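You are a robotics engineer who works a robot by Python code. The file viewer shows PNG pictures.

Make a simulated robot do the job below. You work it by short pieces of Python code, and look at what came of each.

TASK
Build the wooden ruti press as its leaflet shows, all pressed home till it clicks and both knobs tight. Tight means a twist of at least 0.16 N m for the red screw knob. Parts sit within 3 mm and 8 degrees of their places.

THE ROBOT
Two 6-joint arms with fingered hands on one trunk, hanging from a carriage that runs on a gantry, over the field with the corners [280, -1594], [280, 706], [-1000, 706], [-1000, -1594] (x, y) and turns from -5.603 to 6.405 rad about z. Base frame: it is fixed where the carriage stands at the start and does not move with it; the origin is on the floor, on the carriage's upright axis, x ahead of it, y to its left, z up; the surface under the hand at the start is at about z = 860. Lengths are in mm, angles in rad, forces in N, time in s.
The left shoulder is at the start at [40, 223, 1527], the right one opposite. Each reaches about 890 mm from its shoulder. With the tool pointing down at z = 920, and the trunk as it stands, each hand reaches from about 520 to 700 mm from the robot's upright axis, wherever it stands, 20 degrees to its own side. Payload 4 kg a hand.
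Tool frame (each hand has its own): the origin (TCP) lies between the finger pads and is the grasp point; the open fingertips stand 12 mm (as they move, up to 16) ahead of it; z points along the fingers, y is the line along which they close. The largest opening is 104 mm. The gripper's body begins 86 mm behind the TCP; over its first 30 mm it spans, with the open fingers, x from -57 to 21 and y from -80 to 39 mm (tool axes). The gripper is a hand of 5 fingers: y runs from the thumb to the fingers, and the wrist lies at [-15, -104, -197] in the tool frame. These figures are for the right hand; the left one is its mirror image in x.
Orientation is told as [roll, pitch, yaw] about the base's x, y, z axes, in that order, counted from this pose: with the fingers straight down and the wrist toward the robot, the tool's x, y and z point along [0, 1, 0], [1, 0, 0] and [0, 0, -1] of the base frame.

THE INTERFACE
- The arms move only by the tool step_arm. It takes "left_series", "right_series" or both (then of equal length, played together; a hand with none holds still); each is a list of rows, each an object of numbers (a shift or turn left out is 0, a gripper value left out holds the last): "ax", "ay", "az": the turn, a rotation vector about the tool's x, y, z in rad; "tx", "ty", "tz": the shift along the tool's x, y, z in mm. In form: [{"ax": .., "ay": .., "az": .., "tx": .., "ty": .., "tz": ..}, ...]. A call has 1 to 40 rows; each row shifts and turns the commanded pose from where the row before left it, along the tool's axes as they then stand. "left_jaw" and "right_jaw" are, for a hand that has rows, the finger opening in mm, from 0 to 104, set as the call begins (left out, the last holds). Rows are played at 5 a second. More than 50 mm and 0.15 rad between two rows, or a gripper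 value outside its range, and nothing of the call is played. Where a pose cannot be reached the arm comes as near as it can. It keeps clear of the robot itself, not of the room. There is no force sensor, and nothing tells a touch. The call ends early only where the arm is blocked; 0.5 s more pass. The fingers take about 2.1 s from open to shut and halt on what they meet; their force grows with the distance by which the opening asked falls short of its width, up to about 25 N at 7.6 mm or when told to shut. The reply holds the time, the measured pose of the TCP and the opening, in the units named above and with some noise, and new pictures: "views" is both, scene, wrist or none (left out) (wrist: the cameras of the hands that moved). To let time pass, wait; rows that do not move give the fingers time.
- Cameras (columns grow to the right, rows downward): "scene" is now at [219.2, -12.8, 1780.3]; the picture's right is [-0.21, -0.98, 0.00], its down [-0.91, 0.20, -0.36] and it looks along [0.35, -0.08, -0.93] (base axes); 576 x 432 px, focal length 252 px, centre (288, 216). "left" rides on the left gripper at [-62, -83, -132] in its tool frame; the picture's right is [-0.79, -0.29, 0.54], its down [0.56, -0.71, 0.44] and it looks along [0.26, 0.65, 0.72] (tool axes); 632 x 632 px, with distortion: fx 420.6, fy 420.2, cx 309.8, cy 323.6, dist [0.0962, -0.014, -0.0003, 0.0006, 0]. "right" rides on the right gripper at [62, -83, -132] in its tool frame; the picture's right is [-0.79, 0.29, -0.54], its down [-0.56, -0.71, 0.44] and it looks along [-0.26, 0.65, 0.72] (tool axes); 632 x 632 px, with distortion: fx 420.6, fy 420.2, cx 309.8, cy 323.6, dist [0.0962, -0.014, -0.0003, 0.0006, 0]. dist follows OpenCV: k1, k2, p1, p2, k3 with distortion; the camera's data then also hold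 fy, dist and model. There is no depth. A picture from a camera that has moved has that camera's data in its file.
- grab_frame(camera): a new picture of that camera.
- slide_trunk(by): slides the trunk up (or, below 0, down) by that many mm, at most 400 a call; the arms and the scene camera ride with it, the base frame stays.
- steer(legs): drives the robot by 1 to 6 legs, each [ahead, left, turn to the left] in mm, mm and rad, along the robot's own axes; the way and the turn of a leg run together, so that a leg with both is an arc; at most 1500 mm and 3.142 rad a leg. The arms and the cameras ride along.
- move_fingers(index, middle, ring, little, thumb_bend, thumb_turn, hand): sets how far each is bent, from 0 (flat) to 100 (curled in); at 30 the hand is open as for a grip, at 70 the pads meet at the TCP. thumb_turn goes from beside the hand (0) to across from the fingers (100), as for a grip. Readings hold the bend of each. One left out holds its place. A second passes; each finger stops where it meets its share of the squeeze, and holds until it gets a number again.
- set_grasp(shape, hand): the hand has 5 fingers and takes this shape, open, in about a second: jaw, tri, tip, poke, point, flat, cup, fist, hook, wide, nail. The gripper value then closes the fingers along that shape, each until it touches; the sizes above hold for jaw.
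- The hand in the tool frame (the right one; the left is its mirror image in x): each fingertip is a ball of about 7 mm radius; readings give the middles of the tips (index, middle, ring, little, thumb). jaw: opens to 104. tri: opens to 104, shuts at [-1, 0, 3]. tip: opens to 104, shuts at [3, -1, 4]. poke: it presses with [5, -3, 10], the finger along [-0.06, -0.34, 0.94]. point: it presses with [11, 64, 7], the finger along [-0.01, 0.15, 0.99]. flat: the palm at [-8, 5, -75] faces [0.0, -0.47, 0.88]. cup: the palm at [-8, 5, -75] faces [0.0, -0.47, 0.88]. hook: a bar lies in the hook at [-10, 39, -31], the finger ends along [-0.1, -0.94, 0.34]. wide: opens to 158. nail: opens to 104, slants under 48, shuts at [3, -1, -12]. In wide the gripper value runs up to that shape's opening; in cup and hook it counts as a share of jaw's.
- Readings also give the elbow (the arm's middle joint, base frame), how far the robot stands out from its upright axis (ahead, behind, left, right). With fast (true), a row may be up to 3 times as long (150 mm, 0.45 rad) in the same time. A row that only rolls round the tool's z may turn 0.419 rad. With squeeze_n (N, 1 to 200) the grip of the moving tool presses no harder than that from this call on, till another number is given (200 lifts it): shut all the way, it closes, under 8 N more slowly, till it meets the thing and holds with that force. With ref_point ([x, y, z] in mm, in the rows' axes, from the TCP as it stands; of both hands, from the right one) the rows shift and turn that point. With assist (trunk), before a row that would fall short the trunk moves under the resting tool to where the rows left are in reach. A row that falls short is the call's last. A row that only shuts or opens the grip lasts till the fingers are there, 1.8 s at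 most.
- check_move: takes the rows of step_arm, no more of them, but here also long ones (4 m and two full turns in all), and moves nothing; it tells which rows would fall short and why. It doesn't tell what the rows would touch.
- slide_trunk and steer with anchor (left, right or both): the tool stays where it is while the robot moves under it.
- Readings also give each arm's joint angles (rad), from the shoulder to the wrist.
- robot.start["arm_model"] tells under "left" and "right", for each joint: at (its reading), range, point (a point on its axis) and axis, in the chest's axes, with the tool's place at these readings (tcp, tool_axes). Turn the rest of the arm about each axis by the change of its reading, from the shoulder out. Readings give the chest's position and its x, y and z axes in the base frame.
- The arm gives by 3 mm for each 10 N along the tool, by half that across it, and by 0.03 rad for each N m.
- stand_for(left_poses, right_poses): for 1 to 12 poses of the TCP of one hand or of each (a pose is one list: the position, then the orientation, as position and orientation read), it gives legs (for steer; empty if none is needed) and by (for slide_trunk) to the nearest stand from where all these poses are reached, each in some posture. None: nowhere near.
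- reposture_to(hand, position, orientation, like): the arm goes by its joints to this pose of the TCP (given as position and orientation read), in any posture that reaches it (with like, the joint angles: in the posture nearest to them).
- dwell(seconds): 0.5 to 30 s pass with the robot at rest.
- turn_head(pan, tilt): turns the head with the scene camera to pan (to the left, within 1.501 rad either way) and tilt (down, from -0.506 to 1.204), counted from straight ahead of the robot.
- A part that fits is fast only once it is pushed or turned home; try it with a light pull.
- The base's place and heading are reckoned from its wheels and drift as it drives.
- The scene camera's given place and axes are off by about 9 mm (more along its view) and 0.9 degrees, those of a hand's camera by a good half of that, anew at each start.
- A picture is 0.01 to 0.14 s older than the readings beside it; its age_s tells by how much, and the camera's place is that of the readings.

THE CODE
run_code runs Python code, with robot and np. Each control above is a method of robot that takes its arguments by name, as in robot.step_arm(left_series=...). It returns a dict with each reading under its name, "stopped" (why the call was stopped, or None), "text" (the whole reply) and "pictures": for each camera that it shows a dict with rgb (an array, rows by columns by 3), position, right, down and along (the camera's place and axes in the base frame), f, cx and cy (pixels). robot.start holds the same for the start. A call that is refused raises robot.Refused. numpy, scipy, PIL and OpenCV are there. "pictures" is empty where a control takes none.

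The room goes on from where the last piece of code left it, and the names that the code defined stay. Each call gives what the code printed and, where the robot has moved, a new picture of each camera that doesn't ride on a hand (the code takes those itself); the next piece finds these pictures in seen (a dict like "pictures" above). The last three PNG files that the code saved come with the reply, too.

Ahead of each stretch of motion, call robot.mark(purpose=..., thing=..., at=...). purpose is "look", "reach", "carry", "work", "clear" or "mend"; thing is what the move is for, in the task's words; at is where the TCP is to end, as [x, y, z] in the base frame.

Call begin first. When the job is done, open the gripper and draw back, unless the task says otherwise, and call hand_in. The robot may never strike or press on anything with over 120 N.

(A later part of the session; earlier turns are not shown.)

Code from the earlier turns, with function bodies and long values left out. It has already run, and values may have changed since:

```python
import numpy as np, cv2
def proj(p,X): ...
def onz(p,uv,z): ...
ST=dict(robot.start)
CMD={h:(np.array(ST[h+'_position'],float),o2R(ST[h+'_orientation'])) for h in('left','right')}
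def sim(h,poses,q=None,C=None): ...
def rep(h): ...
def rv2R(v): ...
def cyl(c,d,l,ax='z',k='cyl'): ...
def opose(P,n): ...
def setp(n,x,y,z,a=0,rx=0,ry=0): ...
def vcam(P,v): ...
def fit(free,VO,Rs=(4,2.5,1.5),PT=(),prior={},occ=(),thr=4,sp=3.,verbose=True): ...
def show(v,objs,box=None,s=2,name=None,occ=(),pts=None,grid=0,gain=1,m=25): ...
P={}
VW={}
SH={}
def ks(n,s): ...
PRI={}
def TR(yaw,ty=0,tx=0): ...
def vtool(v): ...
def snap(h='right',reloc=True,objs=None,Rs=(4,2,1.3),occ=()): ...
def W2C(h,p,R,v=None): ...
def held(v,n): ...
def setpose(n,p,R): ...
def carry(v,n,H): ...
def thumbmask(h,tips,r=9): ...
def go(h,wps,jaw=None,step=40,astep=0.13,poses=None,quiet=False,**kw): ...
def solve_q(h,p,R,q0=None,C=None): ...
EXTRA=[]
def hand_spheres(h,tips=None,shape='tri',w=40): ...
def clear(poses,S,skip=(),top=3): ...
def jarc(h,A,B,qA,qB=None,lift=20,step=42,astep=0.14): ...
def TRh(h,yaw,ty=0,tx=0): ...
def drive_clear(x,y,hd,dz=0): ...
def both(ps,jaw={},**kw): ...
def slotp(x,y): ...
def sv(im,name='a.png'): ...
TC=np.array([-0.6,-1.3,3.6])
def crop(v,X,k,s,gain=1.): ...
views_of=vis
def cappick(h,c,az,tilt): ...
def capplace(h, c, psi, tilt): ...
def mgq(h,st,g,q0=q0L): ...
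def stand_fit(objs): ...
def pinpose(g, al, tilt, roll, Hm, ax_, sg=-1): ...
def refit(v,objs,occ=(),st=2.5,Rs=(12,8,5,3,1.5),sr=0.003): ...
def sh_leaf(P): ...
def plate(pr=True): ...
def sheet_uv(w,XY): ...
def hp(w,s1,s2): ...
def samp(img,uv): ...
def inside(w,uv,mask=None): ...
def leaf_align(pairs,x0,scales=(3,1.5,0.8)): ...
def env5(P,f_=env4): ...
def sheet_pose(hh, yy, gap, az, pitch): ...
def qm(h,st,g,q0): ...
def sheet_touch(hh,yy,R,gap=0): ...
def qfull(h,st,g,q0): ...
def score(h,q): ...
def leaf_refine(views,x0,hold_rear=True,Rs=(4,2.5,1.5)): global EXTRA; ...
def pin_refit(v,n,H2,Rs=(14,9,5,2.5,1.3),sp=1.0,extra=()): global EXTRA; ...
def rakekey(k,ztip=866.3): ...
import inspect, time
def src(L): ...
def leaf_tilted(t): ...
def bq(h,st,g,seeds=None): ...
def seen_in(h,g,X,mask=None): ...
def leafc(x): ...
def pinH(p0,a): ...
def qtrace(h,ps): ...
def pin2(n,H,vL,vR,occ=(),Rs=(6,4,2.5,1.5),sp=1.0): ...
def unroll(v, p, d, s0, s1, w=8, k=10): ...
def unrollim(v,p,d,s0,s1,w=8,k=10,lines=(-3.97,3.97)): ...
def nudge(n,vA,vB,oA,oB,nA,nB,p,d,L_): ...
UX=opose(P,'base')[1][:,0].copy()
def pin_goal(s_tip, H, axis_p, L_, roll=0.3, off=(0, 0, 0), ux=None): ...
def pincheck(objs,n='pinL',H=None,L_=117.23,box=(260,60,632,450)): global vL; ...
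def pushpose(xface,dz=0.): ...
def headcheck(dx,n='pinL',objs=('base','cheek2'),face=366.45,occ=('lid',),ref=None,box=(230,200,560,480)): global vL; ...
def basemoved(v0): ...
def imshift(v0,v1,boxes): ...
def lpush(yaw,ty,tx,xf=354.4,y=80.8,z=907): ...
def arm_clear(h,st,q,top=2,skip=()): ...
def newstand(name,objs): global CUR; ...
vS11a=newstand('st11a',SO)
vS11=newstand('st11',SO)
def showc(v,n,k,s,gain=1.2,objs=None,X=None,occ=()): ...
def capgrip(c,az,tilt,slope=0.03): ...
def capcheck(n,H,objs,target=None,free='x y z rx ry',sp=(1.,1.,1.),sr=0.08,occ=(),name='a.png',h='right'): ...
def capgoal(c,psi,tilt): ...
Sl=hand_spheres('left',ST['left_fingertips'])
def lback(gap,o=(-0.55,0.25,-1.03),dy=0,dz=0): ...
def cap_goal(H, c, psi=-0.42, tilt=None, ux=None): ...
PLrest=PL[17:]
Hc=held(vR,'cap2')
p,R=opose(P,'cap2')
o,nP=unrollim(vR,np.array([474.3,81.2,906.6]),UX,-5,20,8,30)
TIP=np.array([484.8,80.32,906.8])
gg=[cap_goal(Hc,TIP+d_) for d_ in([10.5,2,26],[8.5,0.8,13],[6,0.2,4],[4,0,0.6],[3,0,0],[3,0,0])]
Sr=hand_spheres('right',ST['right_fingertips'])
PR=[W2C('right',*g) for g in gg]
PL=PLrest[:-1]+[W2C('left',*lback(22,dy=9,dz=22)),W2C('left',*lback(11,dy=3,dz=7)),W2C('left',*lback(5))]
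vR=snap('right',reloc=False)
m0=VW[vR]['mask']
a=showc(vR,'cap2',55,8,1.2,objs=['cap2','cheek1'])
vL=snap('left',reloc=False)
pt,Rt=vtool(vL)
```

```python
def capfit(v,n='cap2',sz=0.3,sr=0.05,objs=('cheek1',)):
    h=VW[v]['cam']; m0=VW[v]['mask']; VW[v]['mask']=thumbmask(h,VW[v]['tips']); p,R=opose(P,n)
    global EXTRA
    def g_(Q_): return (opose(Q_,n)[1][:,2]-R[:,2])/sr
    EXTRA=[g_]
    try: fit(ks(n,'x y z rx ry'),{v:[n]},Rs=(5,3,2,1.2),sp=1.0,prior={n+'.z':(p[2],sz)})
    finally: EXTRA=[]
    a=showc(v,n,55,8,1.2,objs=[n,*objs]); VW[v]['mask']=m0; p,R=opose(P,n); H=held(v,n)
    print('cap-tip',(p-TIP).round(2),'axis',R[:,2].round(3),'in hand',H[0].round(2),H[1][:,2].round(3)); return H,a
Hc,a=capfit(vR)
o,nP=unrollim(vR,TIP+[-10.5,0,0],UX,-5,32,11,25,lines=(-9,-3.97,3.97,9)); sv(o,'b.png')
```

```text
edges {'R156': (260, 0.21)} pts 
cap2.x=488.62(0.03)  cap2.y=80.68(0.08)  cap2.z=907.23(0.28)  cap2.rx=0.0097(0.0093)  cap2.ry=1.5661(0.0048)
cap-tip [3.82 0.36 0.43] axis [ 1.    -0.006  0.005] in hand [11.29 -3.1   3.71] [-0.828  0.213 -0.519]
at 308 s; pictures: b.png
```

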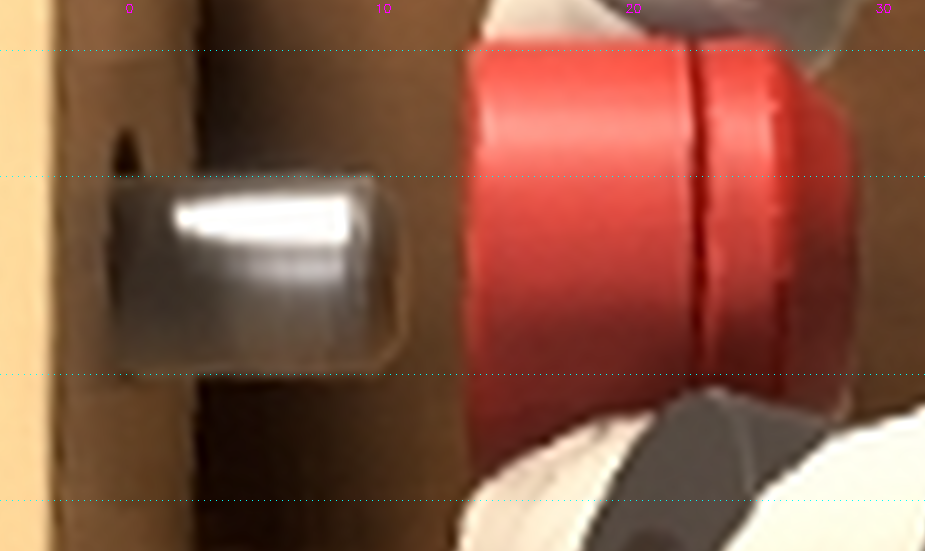

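```python
g0=CMD['right']; l0=CMD['left']
robot.mark(purpose='work',thing='red cap onto the long pin',at=[float(v) for v in g0[0]+[-13,0,0]])
PR=[(g0[0]+np.array([-s,-0.4,-0.35]),g0[1]) for s in(0.5,1.5,2.5,4,5.5,7)]
PL=[(l0[0]+np.array([s,0,0.6]),l0[1]) for s in(2.5,4.3,5.3)]
r=both({'right':PR,'left':PL})
def caplook(dx):
    global vR,Hc
    vR=snap('right',reloc=False); carry(vR,'cap2',Hc); refit(vR,['base','lid','cheek1','cheek2'],occ=['cap2','pinL'],st=2,Rs=(6,4,2.5,1.3)); carry(vR,'cap2',Hc)
    print('predicted',(opose(P,'cap2')[0]-TIP).round(2)); Hc,a=capfit(vR)
    o,nP=unrollim(vR,TIP+[-10.5,0,0],UX,-5,32,11,25,lines=(-9,-3.97,3.97,9)); sv(o,'b.png'); sv(a)
caplook(0)
```

```text
right pos [492.2  77.6 904.5] ori [0.442 0.487 1.319] d [-0.1 -0.2 -0.8] da [ 0.004  0.005 -0.003] w 12.8 t 310.0 chest [37.1, -294.9, 1380.3]
left pos [339.4  74.9 908.3] ori [-0.46  -0.972 -0.163] d [-2.6  0.5 -1.7] da [-0.002  0.005 -0.004] w 0.0 t 310.0 chest [37.1, -294.9, 1380.3]
R158 tool [491.27  77.38 903.19] true-cmd [-1.   -0.46 -2.16] [ 0.0045  0.0021 -0.004 ] tips [[5.1, 10.0, 4.0], [-10.3, -2.9, -59.4], [0.5, -12.9, 1.5]]
edges {'R158': (629, 0.28)} pts 
R158.t0=2.30(0.20)  R158.t1=0.61(0.24)  R158.t2=-0.42(0.13)  R158.r0=0.0064(0.0015)  R158.r1=-0.0002(0.0012)  R158.r2=0.0017(0.0006)
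R158 tool [493.6   79.05 902.8 ] true-cmd [ 1.33  1.21 -2.54] [ 0.0109  0.0019 -0.0023] tips [[5.1, 10.0, 4.0], [-10.3, -2.9, -59.4], [0.5, -12.9, 1.5]]
predicted [-3.14 -0.35 -1.28]
edges {'R158': (261, 0.24)} pts 
cap2.x=482.14(0.03)  cap2.y=79.81(0.08)  cap2.z=905.49(0.29)  cap2.rx=-0.0034(0.0094)  cap2.ry=1.5597(0.0050)
cap-tip [-2.66 -0.51 -1.31] axis [1.    0.002 0.011] in hand [10.81 -3.12  3.54] [-0.822  0.218 -0.526]
at 310 s; pictures: scene, b.png, a.png
```

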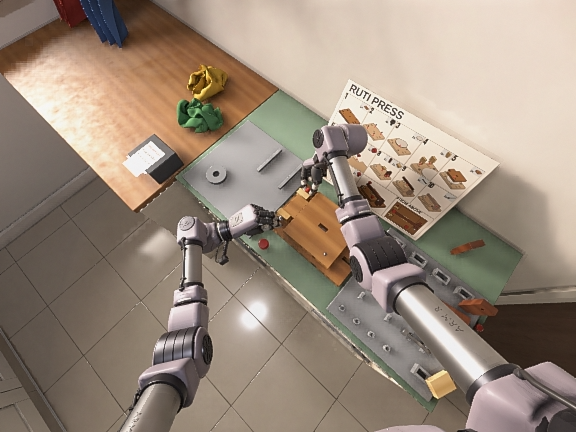

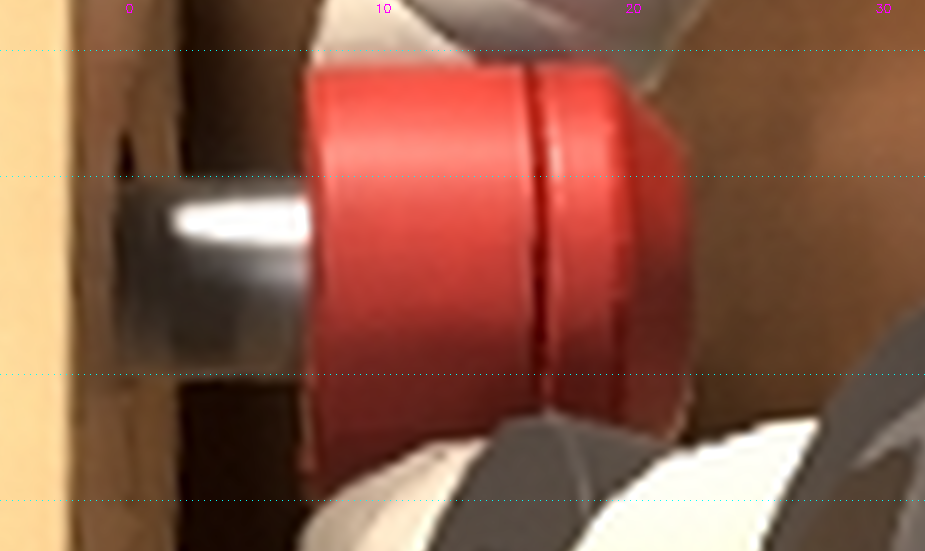

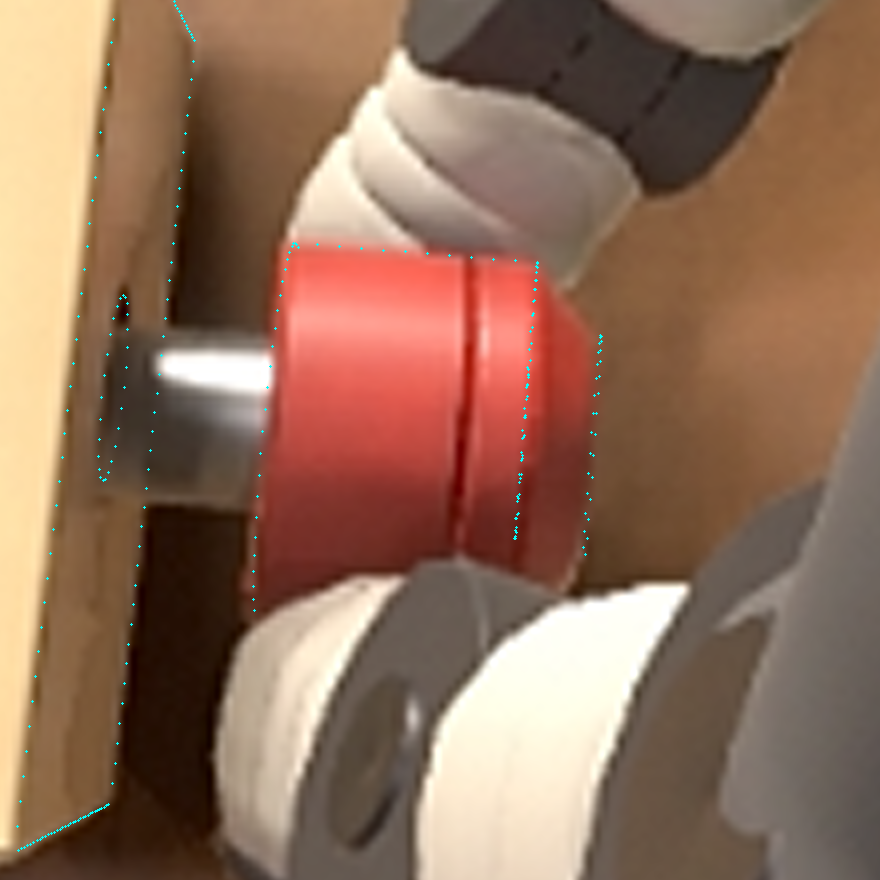

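```python
g0=CMD['right']
PR=[(g0[0]+np.array([-s,0.3,0.9]),g0[1]) for s in(0.5,2,4,6,7.5,8.5)]
r=go('right',None,poses=PR,jaw=0,squeeze_n=20); rep('left')
caplook(0)
```

```text
right pos [485.6  78.7 905.7] ori [0.436 0.483 1.313] d [ 1.8  0.6 -0.5] da [ 0.006 -0.001 -0.006] w 10.0 t 311.6 chest [37.6, -294.8, 1380.3]
left pos [339.7  74.9 908.4] ori [-0.458 -0.975 -0.162] d [-2.3  0.5 -1.6] da [-0.002  0.001 -0.001] w 0.0 t 311.6 chest [37.6, -294.8, 1380.3]
R159 tool [486.62  78.59 905.09] true-cmd [ 2.85  0.45 -1.16] [ 0.004  -0.0022 -0.0082] tips [[5.1, 10.0, 4.0], [-10.3, -2.9, -59.4], [-1.8, -11.6, 2.4]]
edges {'R159': (636, 0.27)} pts 
R159.t0=1.22(0.18)  R159.t1=-0.64(0.24)  R159.t2=0.06(0.12)  R159.r0=0.0064(0.0015)  R159.r1=0.0013(0.0012)  R159.r2=0.0016(0.0006)
R159 tool [487.61  79.   905.18] true-cmd [ 3.84  0.86 -1.06] [ 0.0103 -0.0009 -0.0066] tips [[5.1, 10.0, 4.0], [-10.3, -2.9, -59.4], [-1.8, -11.6, 2.4]]
predicted [-8.65 -0.51  1.04]
edges {'R159': (285, 0.14)} pts 
cap2.x=477.55(0.03)  cap2.y=80.30(0.08)  cap2.z=907.75(0.28)  cap2.rx=-0.1100(0.0079)  cap2.ry=1.5437(0.0045)
cap-tip [-7.25 -0.02  0.95] axis [0.997 0.071 0.023] in hand [ 9.82 -2.35  2.75] [-0.785  0.275 -0.554]
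at 312 s; pictures: scene, b.png, a.png
```

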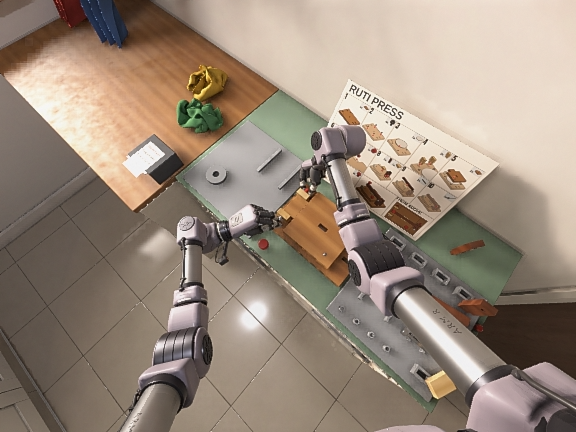

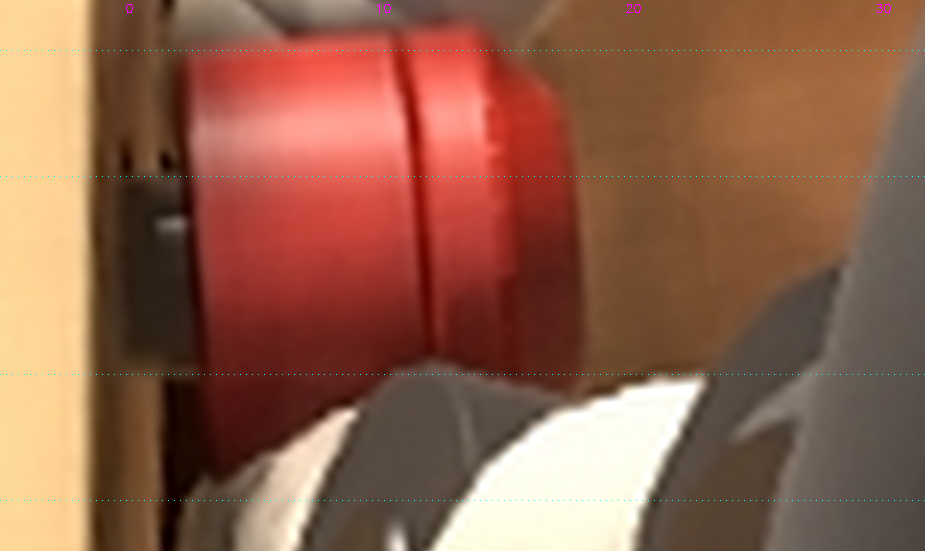

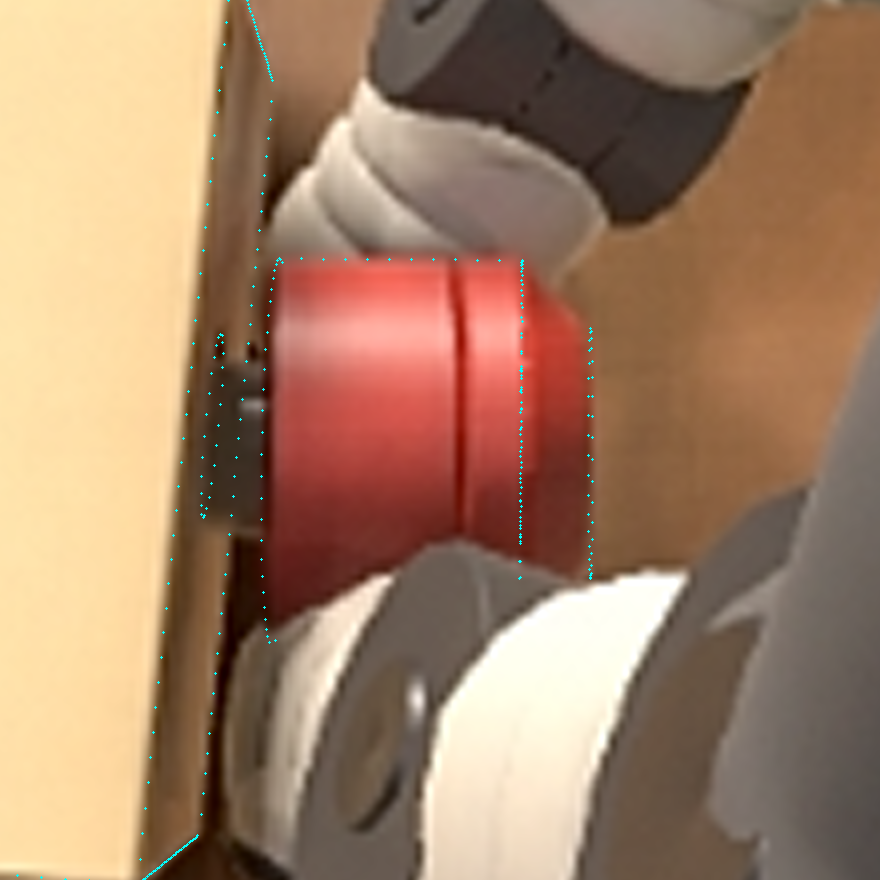

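```python
g0=CMD['right']; cpt=g0[0]+g0[1]@(Hc[0]+Hc[1][:,2]*5)
def turn_about(g,c,rv,d): M=rv2R(np.array(rv,float)); return c+M@(g[0]-c)+d,M@g[1]
PR=[turn_about(g0,cpt,(0,0,-0.05*k),np.array([-s,-0.2,-0.3])) for s,k in((0.8,0.5),(2,1),(3,1))]
r=go('right',None,poses=PR); rep('left')
caplook(0)
```

```text
right pos [485.7  77.9 905. ] ori [0.43  0.491 1.269] d [ 5.   0.2 -0.9] da [-0.003 -0.004  0.002] w 9.9 t 315.3 chest [38.0, -294.9, 1380.4]
left pos [339.8  75.  908.4] ori [-0.458 -0.975 -0.162] d [-2.2  0.6 -1.6] da [-0.002  0.001 -0.001] w 0.0 t 315.3 chest [38.0, -294.9, 1380.4]
R160 tool [486.64  78.1  906.37] true-cmd [5.96 0.41 0.43] [-0.0034 -0.0073  0.0027] tips [[5.1, 10.0, 4.0], [-10.3, -2.9, -59.4], [-1.8, -11.6, 2.4]]
edges {'R160': (634, 0.28)} pts 
R160.t0=0.94(0.19)  R160.t1=-0.48(0.25)  R160.t2=-1.34(0.12)  R160.r0=0.0036(0.0016)  R160.r1=0.0015(0.0012)  R160.r2=-0.0001(0.0006)
R160 tool [487.33  78.21 905.04] true-cmd [ 6.65  0.52 -0.9 ] [ 0.0002 -0.0058  0.0026] tips [[5.1, 10.0, 4.0], [-10.3, -2.9, -59.4], [-1.8, -11.6, 2.4]]
predicted [-7.48 -0.38  0.75]
edges {'R160': (292, 0.29)} pts 
cap2.x=476.48(0.03)  cap2.y=80.26(0.07)  cap2.z=907.74(0.28)  cap2.rx=0.0123(0.0085)  cap2.ry=1.5412(0.0051)
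cap-tip [-8.32 -0.06  0.94] axis [ 1.    -0.008  0.03 ] in hand [10.72 -2.38  2.94] [-0.802  0.242 -0.545]
at 316 s; pictures: scene, b.png, a.png
```

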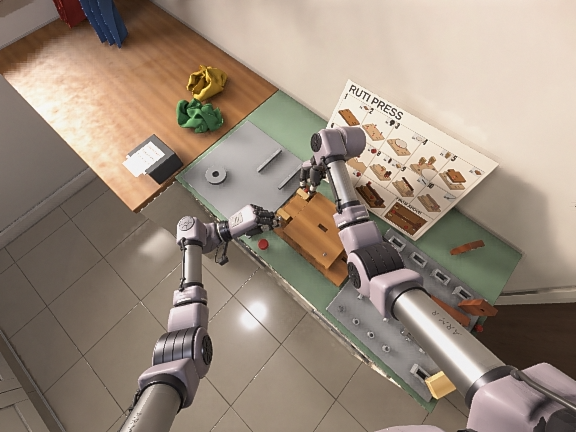

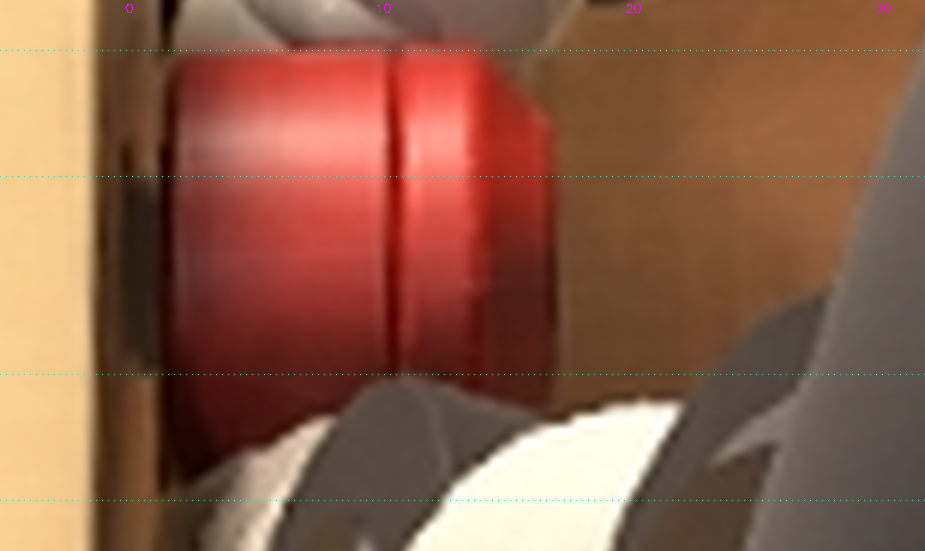

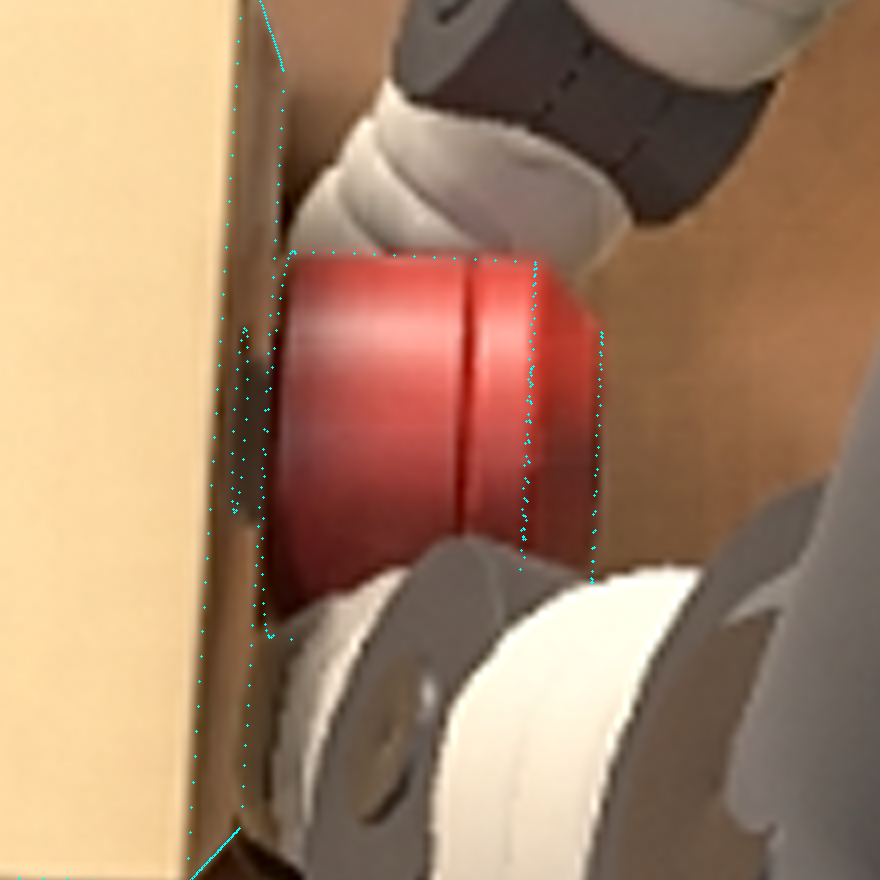

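```python
g0=CMD['right']
r=go('right',None,poses=[(g0[0]+np.array([s,0,0]),g0[1]) for s in(3,6,8.3)]); rep('left')
caplook(0)
```

```text
right pos [487.1  78.1 905.4] ori [0.436 0.494 1.274] d [-1.9  0.4 -0.5] da [-0.004  0.002  0.005] w 11.3 t 319.0 chest [37.1, -295.0, 1380.4]
left pos [339.5  75.  908.3] ori [-0.459 -0.976 -0.161] d [-2.5  0.6 -1.7] da [-0.002  0.001 -0.001] w 0.0 t 319.0 chest [37.1, -295.0, 1380.4]
R161 tool [487.16  79.01 903.86] true-cmd [-1.82  1.32 -2.09] [-0.0021  0.0015  0.0039] tips [[6.4, 8.4, 3.3], [-10.3, -2.9, -59.4], [-0.3, -12.5, 1.2]]
edges {'R161': (621, 0.29)} pts 
R161.t0=1.74(0.19)  R161.t1=-0.85(0.25)  R161.t2=0.00(0.13)  R161.r0=0.0037(0.0016)  R161.r1=0.0014(0.0012)  R161.r2=0.0020(0.0006)
R161 tool [488.65  78.78 903.87] true-cmd [-0.33  1.09 -2.07] [0.0017 0.0029 0.006 ] tips [[6.4, 8.4, 3.3], [-10.3, -2.9, -59.4], [-0.3, -12.5, 1.2]]
predicted [-6.98  0.47 -0.13]
edges {'R161': (275, 0.35)} pts 
cap2.x=476.40(0.03)  cap2.y=80.64(0.09)  cap2.z=906.58(0.28)  cap2.rx=0.0561(0.0091)  cap2.ry=1.5744(0.0055)
cap-tip [-8.4   0.32 -0.22] axis [ 0.999 -0.036 -0.005] in hand [11.76 -2.83  3.81] [-0.826  0.228 -0.516]
at 320 s; pictures: scene, b.png, a.png
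```

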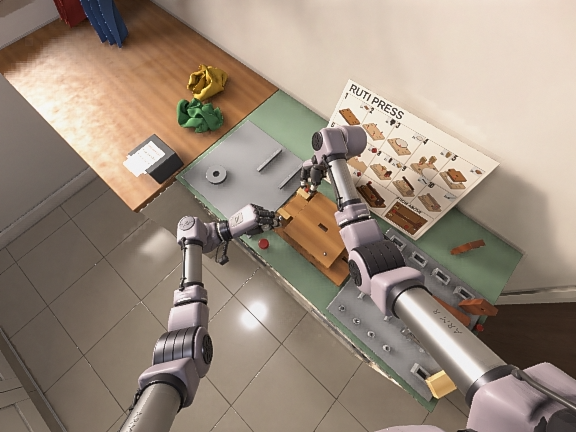

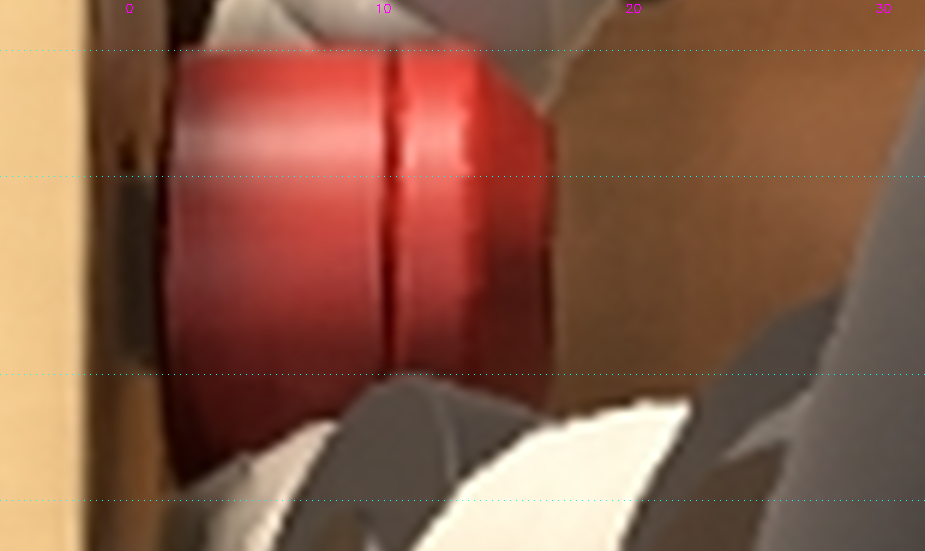

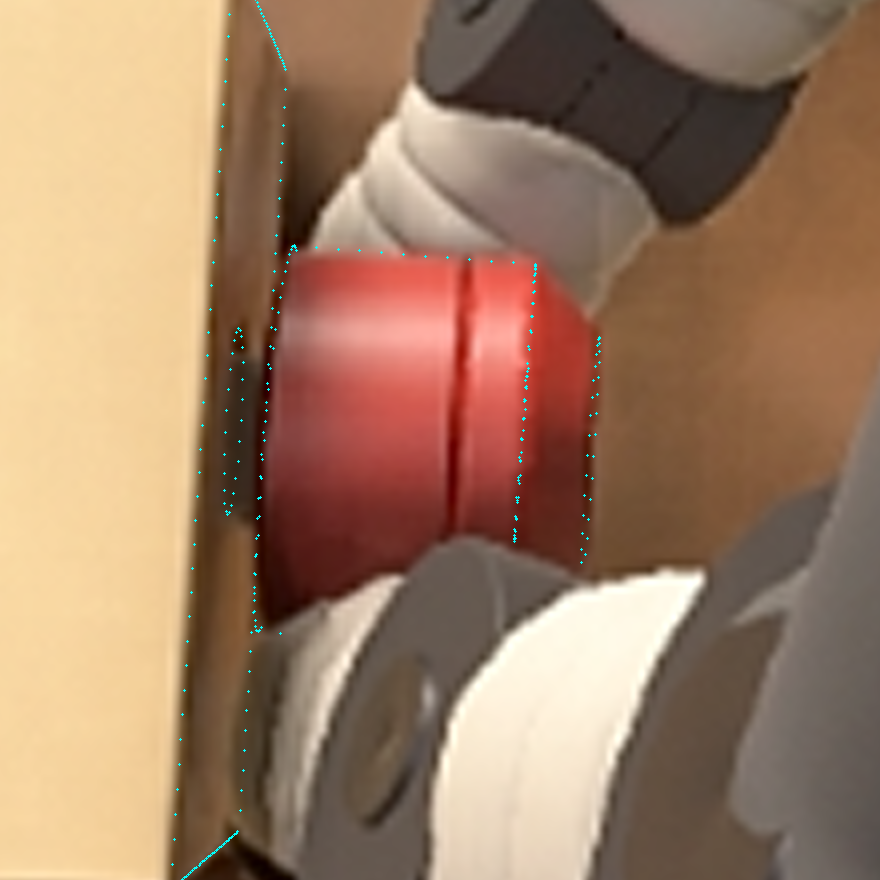

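```python
setpose('cap2',*pinH(np.array([476.4,80.35,906.8]),UX)); P['iL']=118.0
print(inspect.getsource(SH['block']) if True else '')
Xb=np.array([300,-497,900.]); print(views_of(Xb))
ims=[crop(v_,Xb,32,9,1.2) for v_ in(vS11a,vS11)]+[crop('R48',Xb,64,4.5,1.3)]
sv(np.hstack(ims),'a.png')
sv(np.hstack([crop(vS11a,[500,-480,900],45,8,1.2),crop(vS11,[560,-440,900],45,8,1.2)]),'b.png')
```

```text
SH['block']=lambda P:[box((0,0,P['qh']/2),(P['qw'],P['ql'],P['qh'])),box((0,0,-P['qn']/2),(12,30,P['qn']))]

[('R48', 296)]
at 320 s; pictures: a.png, b.png
```

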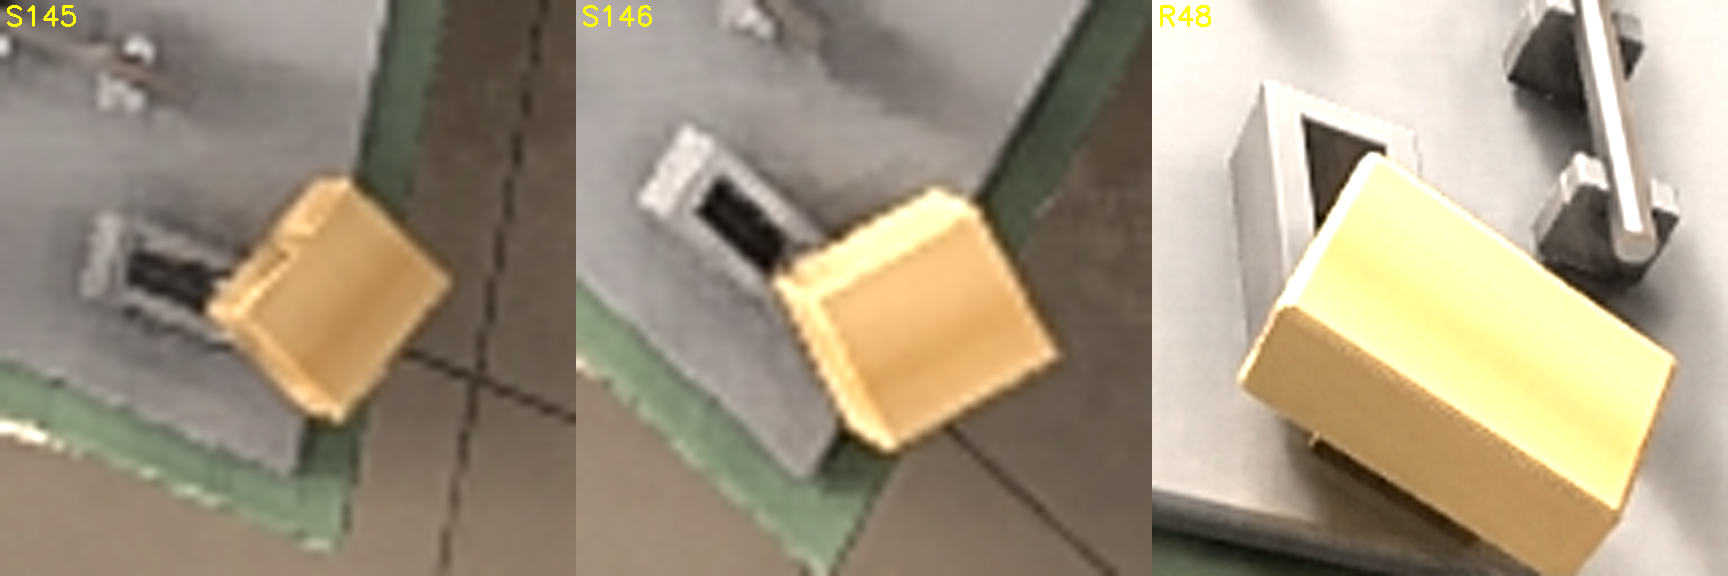

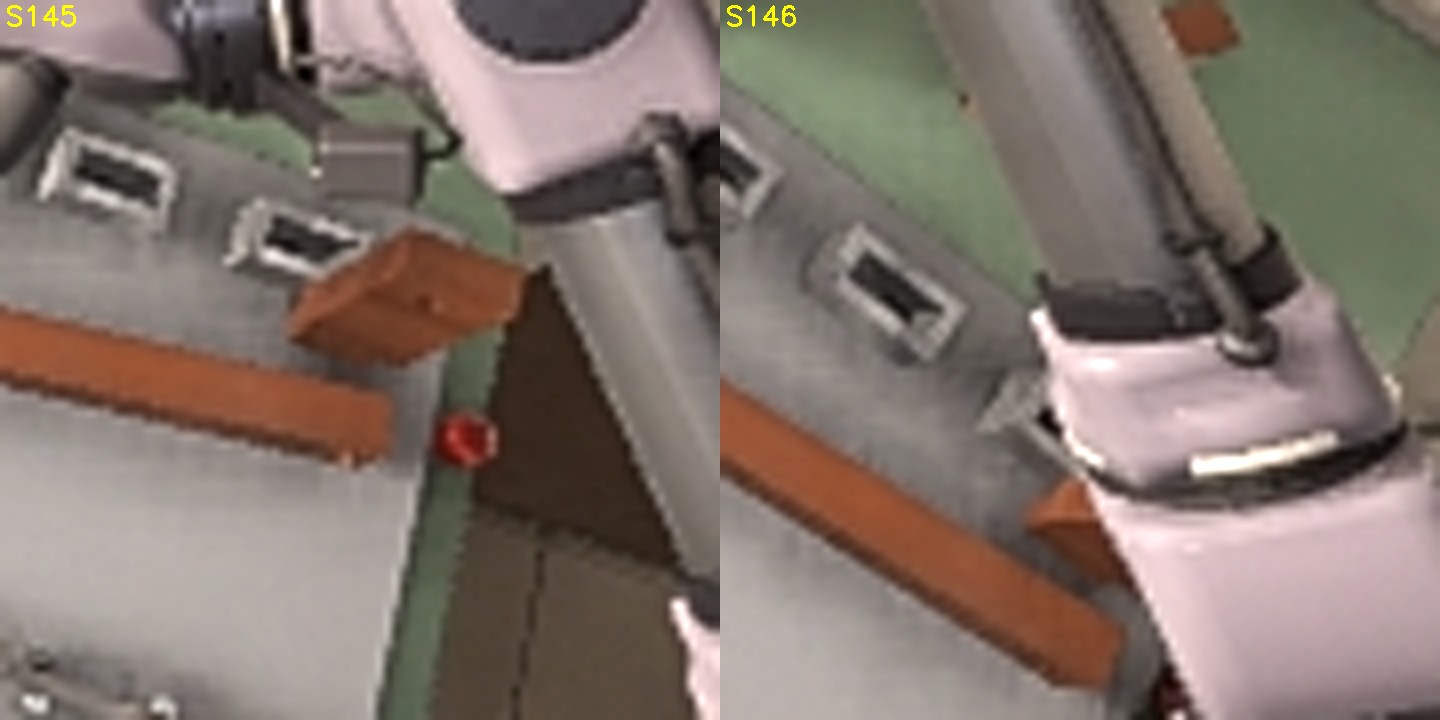

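```python
def cropuv(v,X,k,s,pts,x0=0):
    u=proj(vcam(P,v),[X])[0]; return [np.array([int(u[0])-k+(a-x0+0.5)/s-0.5,int(u[1])-k+(b+0.5)/s-0.5]) for a,b in pts]
A_=cropuv(vS11a,Xb,32,9,[(350,190),(450,280),(340,418),(238,325)]); B_=cropuv(vS11,Xb,32,9,[(975,210),(1058,352),(895,447),(815,298)],576); C_=cropuv('R48',Xb,64,4.5,[(1372,155),(1673,358),(1615,512),(1292,305)],1152)
for nm,v_,U in(('a',vS11a,A_),('b',vS11,B_),('c','R48',C_)): print(nm,[onz(vcam(P,v_),u,908).round(0)[:2].tolist() for u in U],vcam(P,v_)['position'].round())
```

```text
a [[[334.0, -503.0, 908.0]], [[320.0, -536.0, 908.0]], [[271.0, -513.0, 908.0]], [[285.0, -480.0, 908.0]]] [ 199. -182. 1634.]
b [[[336.0, -503.0, 908.0]], [[321.0, -536.0, 908.0]], [[273.0, -514.0, 908.0]], [[289.0, -480.0, 908.0]]] [ 181. -116. 1634.]
c [[[287.0, -482.0, 908.0]], [[335.0, -505.0, 908.0]], [[318.0, -539.0, 908.0]], [[272.0, -516.0, 908.0]]] [ 187. -712. 1104.]
at 320 s; pictures: none, as the robot has not moved
```

```python
P.update({'qh':20.3,'qw':37,'ql':54,'qn':19.6}); setp('block',303.5,-509.2,887.6,1.134)
for v_ in('R48',):
    for i_ in range(3): PRI[v_+'.t%d'%i_]=(P[v_+'.t%d'%i_],0.8)
fit(ks('block','x y a')+['qh','qw','ql'],{w:['block'] for w in('R48',vS11a,vS11)},Rs=(5,3,2,1.3),sp=2)
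sv(np.hstack([showc('R48','block',70,5,1.1),showc(vS11a,'block',35,10,1.1),showc(vS11,'block',35,10,1.1)]))
fit(ks('cap1','x y'),{vS11a:['cap1']},Rs=(3,2,1.3),sp=1)
def gpart(h,p,yaw,ty,tx,dz):
    R=TRh(h,yaw,ty,tx); return np.array(p,float)+[0,0,dz]-R@(TC*([1,1,1] if h=='right' else [-1,1,1])),R
print(TC)
p1,p2,pb=opose(P,'post1')[0],opose(P,'post2')[0],opose(P,'block')[0]; sF,sN=slotp(22,-115),slotp(-22,-115); sB=opose(P,'lid')[0]
t0=time.time(); seed=[np.array([0.3,0.4,0,1.4,0.5,-1.1,0.])]
for hd in(-0.6,-0.3,0,0.3,0.6):
    for x in(-120,-40,40):
        row=[]
        for y in(-400,-300,-200,-100,0,100):
            st=(x,y,hd,1380); s=''
            for nm,p,yaw,dz in(('1',p1,0.953,71),('2',p2,0,71),('b',pb,1.134,12),('S',sN,0,71),('B',sB,0,12)):
                s+=nm if max(score('right',qfull('right',st,gpart('right',p,yaw,ty,0,dz),seed[0])) for ty in(0,0.35))>0.08 else '.'
            row.append(s)
        print(hd,x,' '.join(row))
print(time.time()-t0)
```

```text
edges {'S145': (39, 0.46), 'R48': (194, 0.14), 'S146': (36, 0.57)} pts 
block.x=302.95(0.10)  block.y=-508.98(0.14)  block.a=1.1237(0.0044)  qh=19.75(0.15)  qw=38.11(0.21)  ql=53.88(0.16)
edges {'S145': (45, 0.38)} pts 
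cap1.x=494.86(0.77)  cap1.y=-529.56(0.73)
[-0.6 -1.3  3.6]
-0.6 -120 ..... ..... ..... ..b.. ..... .....
-0.6 -40 ..... ..... ..... .2b.. .2b.. .....
-0.6 40 ..... ..... ..... ..... .2b.. .2b..
-0.3 -120 ..... ..... .2b.. .2b.. ..b.. .....
-0.3 -40 ..... ..... .2b.. .2b.. .2b.. .2b..
-0.3 40 ..... ..... ..b.. 12b.. .2b.. .2b..
0 -120 ..b.. .2b.. .2b.. .2b.. .2b.. .2bS.
0 -40 ..... 12b.. 12b.. .2b.. .2b.. .2bS.
0 40 ..... 1.b.. 12b.. 12b.. 12b.. .2bS.
0.3 -120 .2b.. 12b.. .2b.. .2b.. .2bS. .2bSB
0.3 -40 12b.. 12b.. 12b.. 12... 1.bS. .2.SB
0.3 40 1.b.. 12b.. 12... 1.... 1.... 1.b.B
0.6 -120 12b.. 12... 1.... 1..SB ...SB ....B
0.6 -40 12b.. 12... 1.... 1..S. 1..SB ....B
0.6 40 12b.. 12... 1.... 1.... 1.... 1...B
16.892728805541992
at 320 s; pictures: none, as the robot has not moved
```

```python
pv,Rv=opose(P,'lever'); HS=slotp(0,-115)+[0,0,64.1]
tasks={'post1':((p1,0.953,71),(sF,0,71)),'post2':((p2,0,71),(sN,0,71)),'block':((opose(P,'block')[0],1.124,12),(sB,0,12)),'lever':((pv+Rv@[0,112,0],0.136,4),(HS+[0,112,0],0,4))}
def task_score(st,nm,leans=((0,0),(0.25,0),(0.45,0),(0,-0.25),(0.25,-0.25))):
    best=(-1,None)
    for ty,tx in leans:
        s=9
        for p,yaw,dz in tasks[nm]:
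            s=min(s,score('right',qfull('right',st,gpart('right',p,yaw,ty,tx,dz),seed[0])))
            if s<best[0] or s<0: break
        if s>best[0]: best=(round(float(s),2),(ty,tx))
    return best
t0=time.time(); out=[]
for hd in(0.2,0.35,0.5):
    for x in(-100,-50,0):
        for y in(-80,-20,40,100):
            st=(x,y,hd,1380); o=[task_score(st,n) for n in tasks]; out.append((min(k[0] for k in o),sum(k[0]>0.08 for k in o),st,o))
out.sort(key=lambda o:(-o[1],-o[0]))
for o in out[:10]: print(o)
print(time.time()-t0)
```

```text
(-1, 3, (-50, 100, 0.2, 1380), [(-1, None), (0.3, (0.45, 0)), (0.1, (0.25, 0)), (0.29, (0.45, 0))])
(-1, 3, (-100, 40, 0.35, 1380), [(-1, None), (0.33, (0.45, 0)), (0.13, (0.25, 0)), (0.28, (0.45, 0))])
(-1, 3, (-100, 100, 0.35, 1380), [(-1, None), (0.34, (0.25, 0)), (0.18, (0, 0)), (0.38, (0.45, 0))])
(0.04, 2, (-50, 40, 0.35, 1380), [(0.06, (0, 0)), (0.19, (0.45, 0)), (0.21, (0.45, 0)), (0.04, (0.45, 0))])
(-1, 2, (-100, 100, 0.2, 1380), [(-1, None), (0.4, (0, 0)), (-0.02, (0, 0)), (0.31, (0.45, 0))])
(-1, 2, (0, 100, 0.2, 1380), [(-1, None), (0.22, (0.45, 0)), (0.03, (0.25, 0)), (0.21, (0.45, 0))])
(-1, 2, (-50, 100, 0.35, 1380), [(-1, None), (-1, None), (0.18, (0.25, 0)), (0.25, (0.45, 0))])
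(-1, 2, (0, 40, 0.35, 1380), [(0.21, (0, -0.25)), (-1, None), (0.11, (0.45, 0)), (-1, None)])
(-1, 2, (0, 100, 0.35, 1380), [(0.17, (0, 0)), (-1, None), (0.21, (0.25, 0)), (-1, None)])
(-1, 2, (-50, 40, 0.5, 1380), [(0.22, (0, 0)), (-1, None), (0.23, (0.45, 0)), (-1, None)])
15.95683240890503
at 320 s; pictures: none, as the robot has not moved
```

```python
stn=(*ST['robot x, y, heading'],1380)
S12=(-100,60,0.35,1380)
for ty,tx in((0,0),(0.15,0),(0.3,0),(0.45,0)):
    print(ty,tx,[round(float(score('right',qfull('right',st,gpart('right',p,yaw,ty,tx,dz),seed[0]))),2) for st,p,yaw,dz in((stn,p1,0.953,71),(stn,p1,0.953,140),(S12,sF,0,71),(S12,sF,0,130),(S12,sN,0,71),(S12,sN,0,130),(S12,p2,0,71),(S12,p2,0,130))])
g0=CMD['right']
robot.mark(purpose='clear',thing='red cap',at=[500.,70.,985.])
r=go('right',None,poses=[(g0[0]+np.array([-1.5,1.0,0.5]),g0[1])]*3,jaw=22)
print(ST['right_fingertips'])
```

```text
0 0 [-1.0, -1.0, 0.44, 0.31, 0.31, 0.18, 0.19, -1.0]
0.15 0 [-1.0, -1.0, 0.42, 0.29, 0.3, 0.16, 0.23, -1.0]
0.3 0 [-1.0, -1.0, 0.43, 0.29, 0.31, 0.18, 0.39, 0.21]
0.45 0 [-1.0, -1.0, 0.45, 0.33, 0.35, -1.0, 0.33, 0.42]
right pos [486.2  81.1 905.9] ori [0.434 0.49  1.274] d [-1.3  2.4 -0.5] da [-0.001 -0.001  0.006] w 20.7 t 321.3 chest [37.3, -294.8, 1380.3]
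[[7.2, 13.1, 2.5], [-10.3, -2.9, -59.4], [-27.2, -3.7, -66.1], [-43.3, -7.4, -71.3], [-1.3, -16.8, 2.3]]
at 322 s; pictures: scene
```

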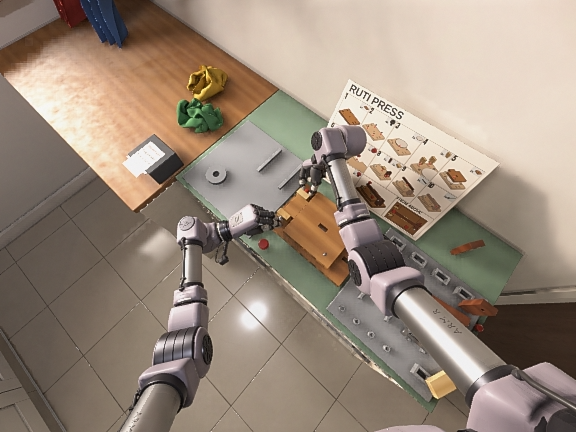

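```python
seeds=[np.array([0.3,0.4,0,1.4,0.5,-1.1,0.]),np.array([0.,1.0,0,1.6,1.4,-0.8,-0.6]),np.array([0.6,0.5,0,1.0,0.8,-1.3,-0.6])]
for st in[stn,(20,-200,0.75,1380),(0,-100,0.6,1380),(-20,-60,0.55,1380),(-30,-20,0.5,1380),(-20,20,0.4,1380),(0,40,0.35,1380),(-40,20,0.45,1380)]:
    print(st,[[round(float(bq('right',st,gpart('right',p,yaw,ty,0,dz),seeds)[0]),2) for p,yaw,dz in((p1,0.953,71),(p1,0.953,125),(sF,0,71),(sF,0,120))] for ty in(0,0.2,0.4)])
```

```text
(38.5, -295.4, 0.95, 1380) [[-1.0, -1.0, -1.0, -1.0], [-1.0, -1.0, -1.0, -1.0], [-1.0, -1.0, -1.0, -1.0]]
(20, -200, 0.75, 1380) [[-1.0, -1.0, -1.0, -1.0], [-1.0, -1.0, -0.22, -1.0], [0.08, -1.0, -0.08, -0.14]]
(0, -100, 0.6, 1380) [[0.04, -1.0, -0.06, -0.1], [0.53, -1.0, 0.12, 0.02], [0.46, 0.54, 0.13, -1.0]]
(-20, -60, 0.55, 1380) [[0.47, -1.0, 0.14, 0.11], [0.48, 0.56, 0.16, 0.04], [0.23, 0.37, 0.16, 0.03]]
(-30, -20, 0.5, 1380) [[0.53, 0.6, 0.22, 0.1], [0.32, 0.42, 0.18, 0.05], [-1.0, -1.0, 0.2, 0.09]]
(-20, 20, 0.4, 1380) [[0.44, 0.52, 0.22, 0.1], [0.04, 0.3, 0.19, 0.06], [-1.0, -1.0, 0.22, 0.12]]
(0, 40, 0.35, 1380) [[0.44, 0.53, 0.19, 0.07], [0.09, 0.3, 0.16, 0.04], [-1.0, -1.0, 0.2, -1.0]]
(-40, 20, 0.45, 1380) [[0.37, 0.47, 0.23, 0.11], [-1.0, 0.17, 0.21, 0.09], [-1.0, -1.0, 0.26, -1.0]]
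at 322 s; pictures: none, as the robot has not moved
```

```python
pt,Rt=vtool(vR); g0=CMD['right']
PR=[(g0[0]+np.array(d_,float),g0[1]) for d_ in((5,0,0),(12,1,5),(17,3,20))]
Bc=(np.array([492,30,1000.]),TR(1.35,0.1,0.05)); qA=solve_q('right',*PR[-1]); P2,_=jarc('right',PR[-1],Bc,qA,None,lift=15); PR+=P2
Sr=hand_spheres('right',ST['right_fingertips']); print(sim('right',PR),clear([(g[0]+[1.3,1.2,-1.2],g[1]) for g in PR],Sr,top=4))
l0=CMD['left']; PL=[(l0[0]+np.array(d_,float),l0[1]) for d_ in((-6,0,0),(-16,4,9),(-30,10,28))]
Bl=(np.array([45,200,1010.]),TR(0.95,0,0)); qA=solve_q('left',*PL[-1]); P2,qB=jarc('left',PL[-1],Bl,qA,np.array([0,0.3,0,1.9,0.1,-1.4,0.]),lift=15); PL+=P2
print(len(PL),len(PR),sim('left',PL),clear(PL,Sl,top=3))
r=both({'right':PR,'left':PL})
vR=snap('right',reloc=False); refit(vR,['base','lid','cheek1','cheek2'],occ=['cap2','pinL'],st=2,Rs=(6,4,2.5,1.3))
fit(ks('cap2','x y'),{vR:['cap2']},Rs=(4,2,1.2),sp=1,occ=['cheek1','lid']); fit(ks('pinL','x y'),{vR:['pinL']},Rs=(4,2,1.2),sp=1,occ=['cheek1','cheek2','lid','cap2'])
sv(show(vR,['base','lid','cheek1','cheek2','cap2','pinL'],s=1.8)); S12a=(-35,10,0.46,1380); print(drive_clear(*S12a[:3]))
```

```text
{'margin': np.float64(0.08), 'err': np.float64(0.0), 'jump': np.float64(0.2), 'q': array([ 0.32, -0.11,  0.  ,  1.86,  0.19, -1.65, -0.29])} [(-0.9, 'cap2', 10, 0), (2.4, 'lid', 14, 0), (5.1, 'pinL', 14, 0), (5.3, 'base', 10, 0)]
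17 8 {'margin': np.float64(0.17), 'err': np.float64(0.1), 'jump': np.float64(0.19), 'q': array([-0.08,  0.07,  0.  ,  2.33,  0.05, -1.6 ,  0.04])} [(5.0, 'pinL', 11, 0), (9.2, 'base', 14, 0), (10.5, 'lid', 10, 0)]
right pos [492.8  31.1 998.6] ori [0.1   0.052 1.354] d [ 0.8  1.1 -1.4] da [-0.002  0.    -0.001] w 19.2 t 327.6 chest [37.5, -294.9, 1380.3]
left pos [  43.8  198.9 1010.7] ori [-0.001  0.001  0.952] d [-1.2 -1.1  0.7] da [-0.001 -0.     0.002] w 0.0 t 327.6 chest [37.5, -294.9, 1380.3]
R162 tool [492.78  30.52 998.9 ] true-cmd [ 0.78  0.52 -1.1 ] [-0.0004  0.0014 -0.0044] tips [[6.1, 17.4, 3.7], [-9.7, -3.8, -47.2], [0.1, -19.4, 2.1]]
edges {'R162': (590, 0.23)} pts 
R162.t0=0.77(0.34)  R162.t1=0.60(0.36)  R162.t2=0.86(0.21)  R162.r0=-0.0023(0.0016)  R162.r1=-0.0009(0.0015)  R162.r2=0.0022(0.0004)
R162 tool [493.55  30.94 999.67] true-cmd [ 1.55  0.94 -0.33] [-0.0027  0.0005 -0.0022] tips [[6.1, 17.4, 3.7], [-9.7, -3.8, -47.2], [0.1, -19.4, 2.1]]
edges {'R162': (160, 0.24)} pts 
cap2.x=476.15(0.06)  cap2.y=80.28(0.09)
edges {'R162': (13, 0.1)} pts 
pinL.x=362.42(0.31)  pinL.y=79.71(0.19)
{'left': ([(77.0, 'env10', 11, 24), (221.6, 'knob2', 10, 9)], array([ 202.,  444., 1011.])), 'right': ([(67.0, 'cheek1', 10, 0), (68.1, 'lid', 10, 0)], array([519.,  84., 999.]))}
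at 328 s; pictures: scene, a.png
```

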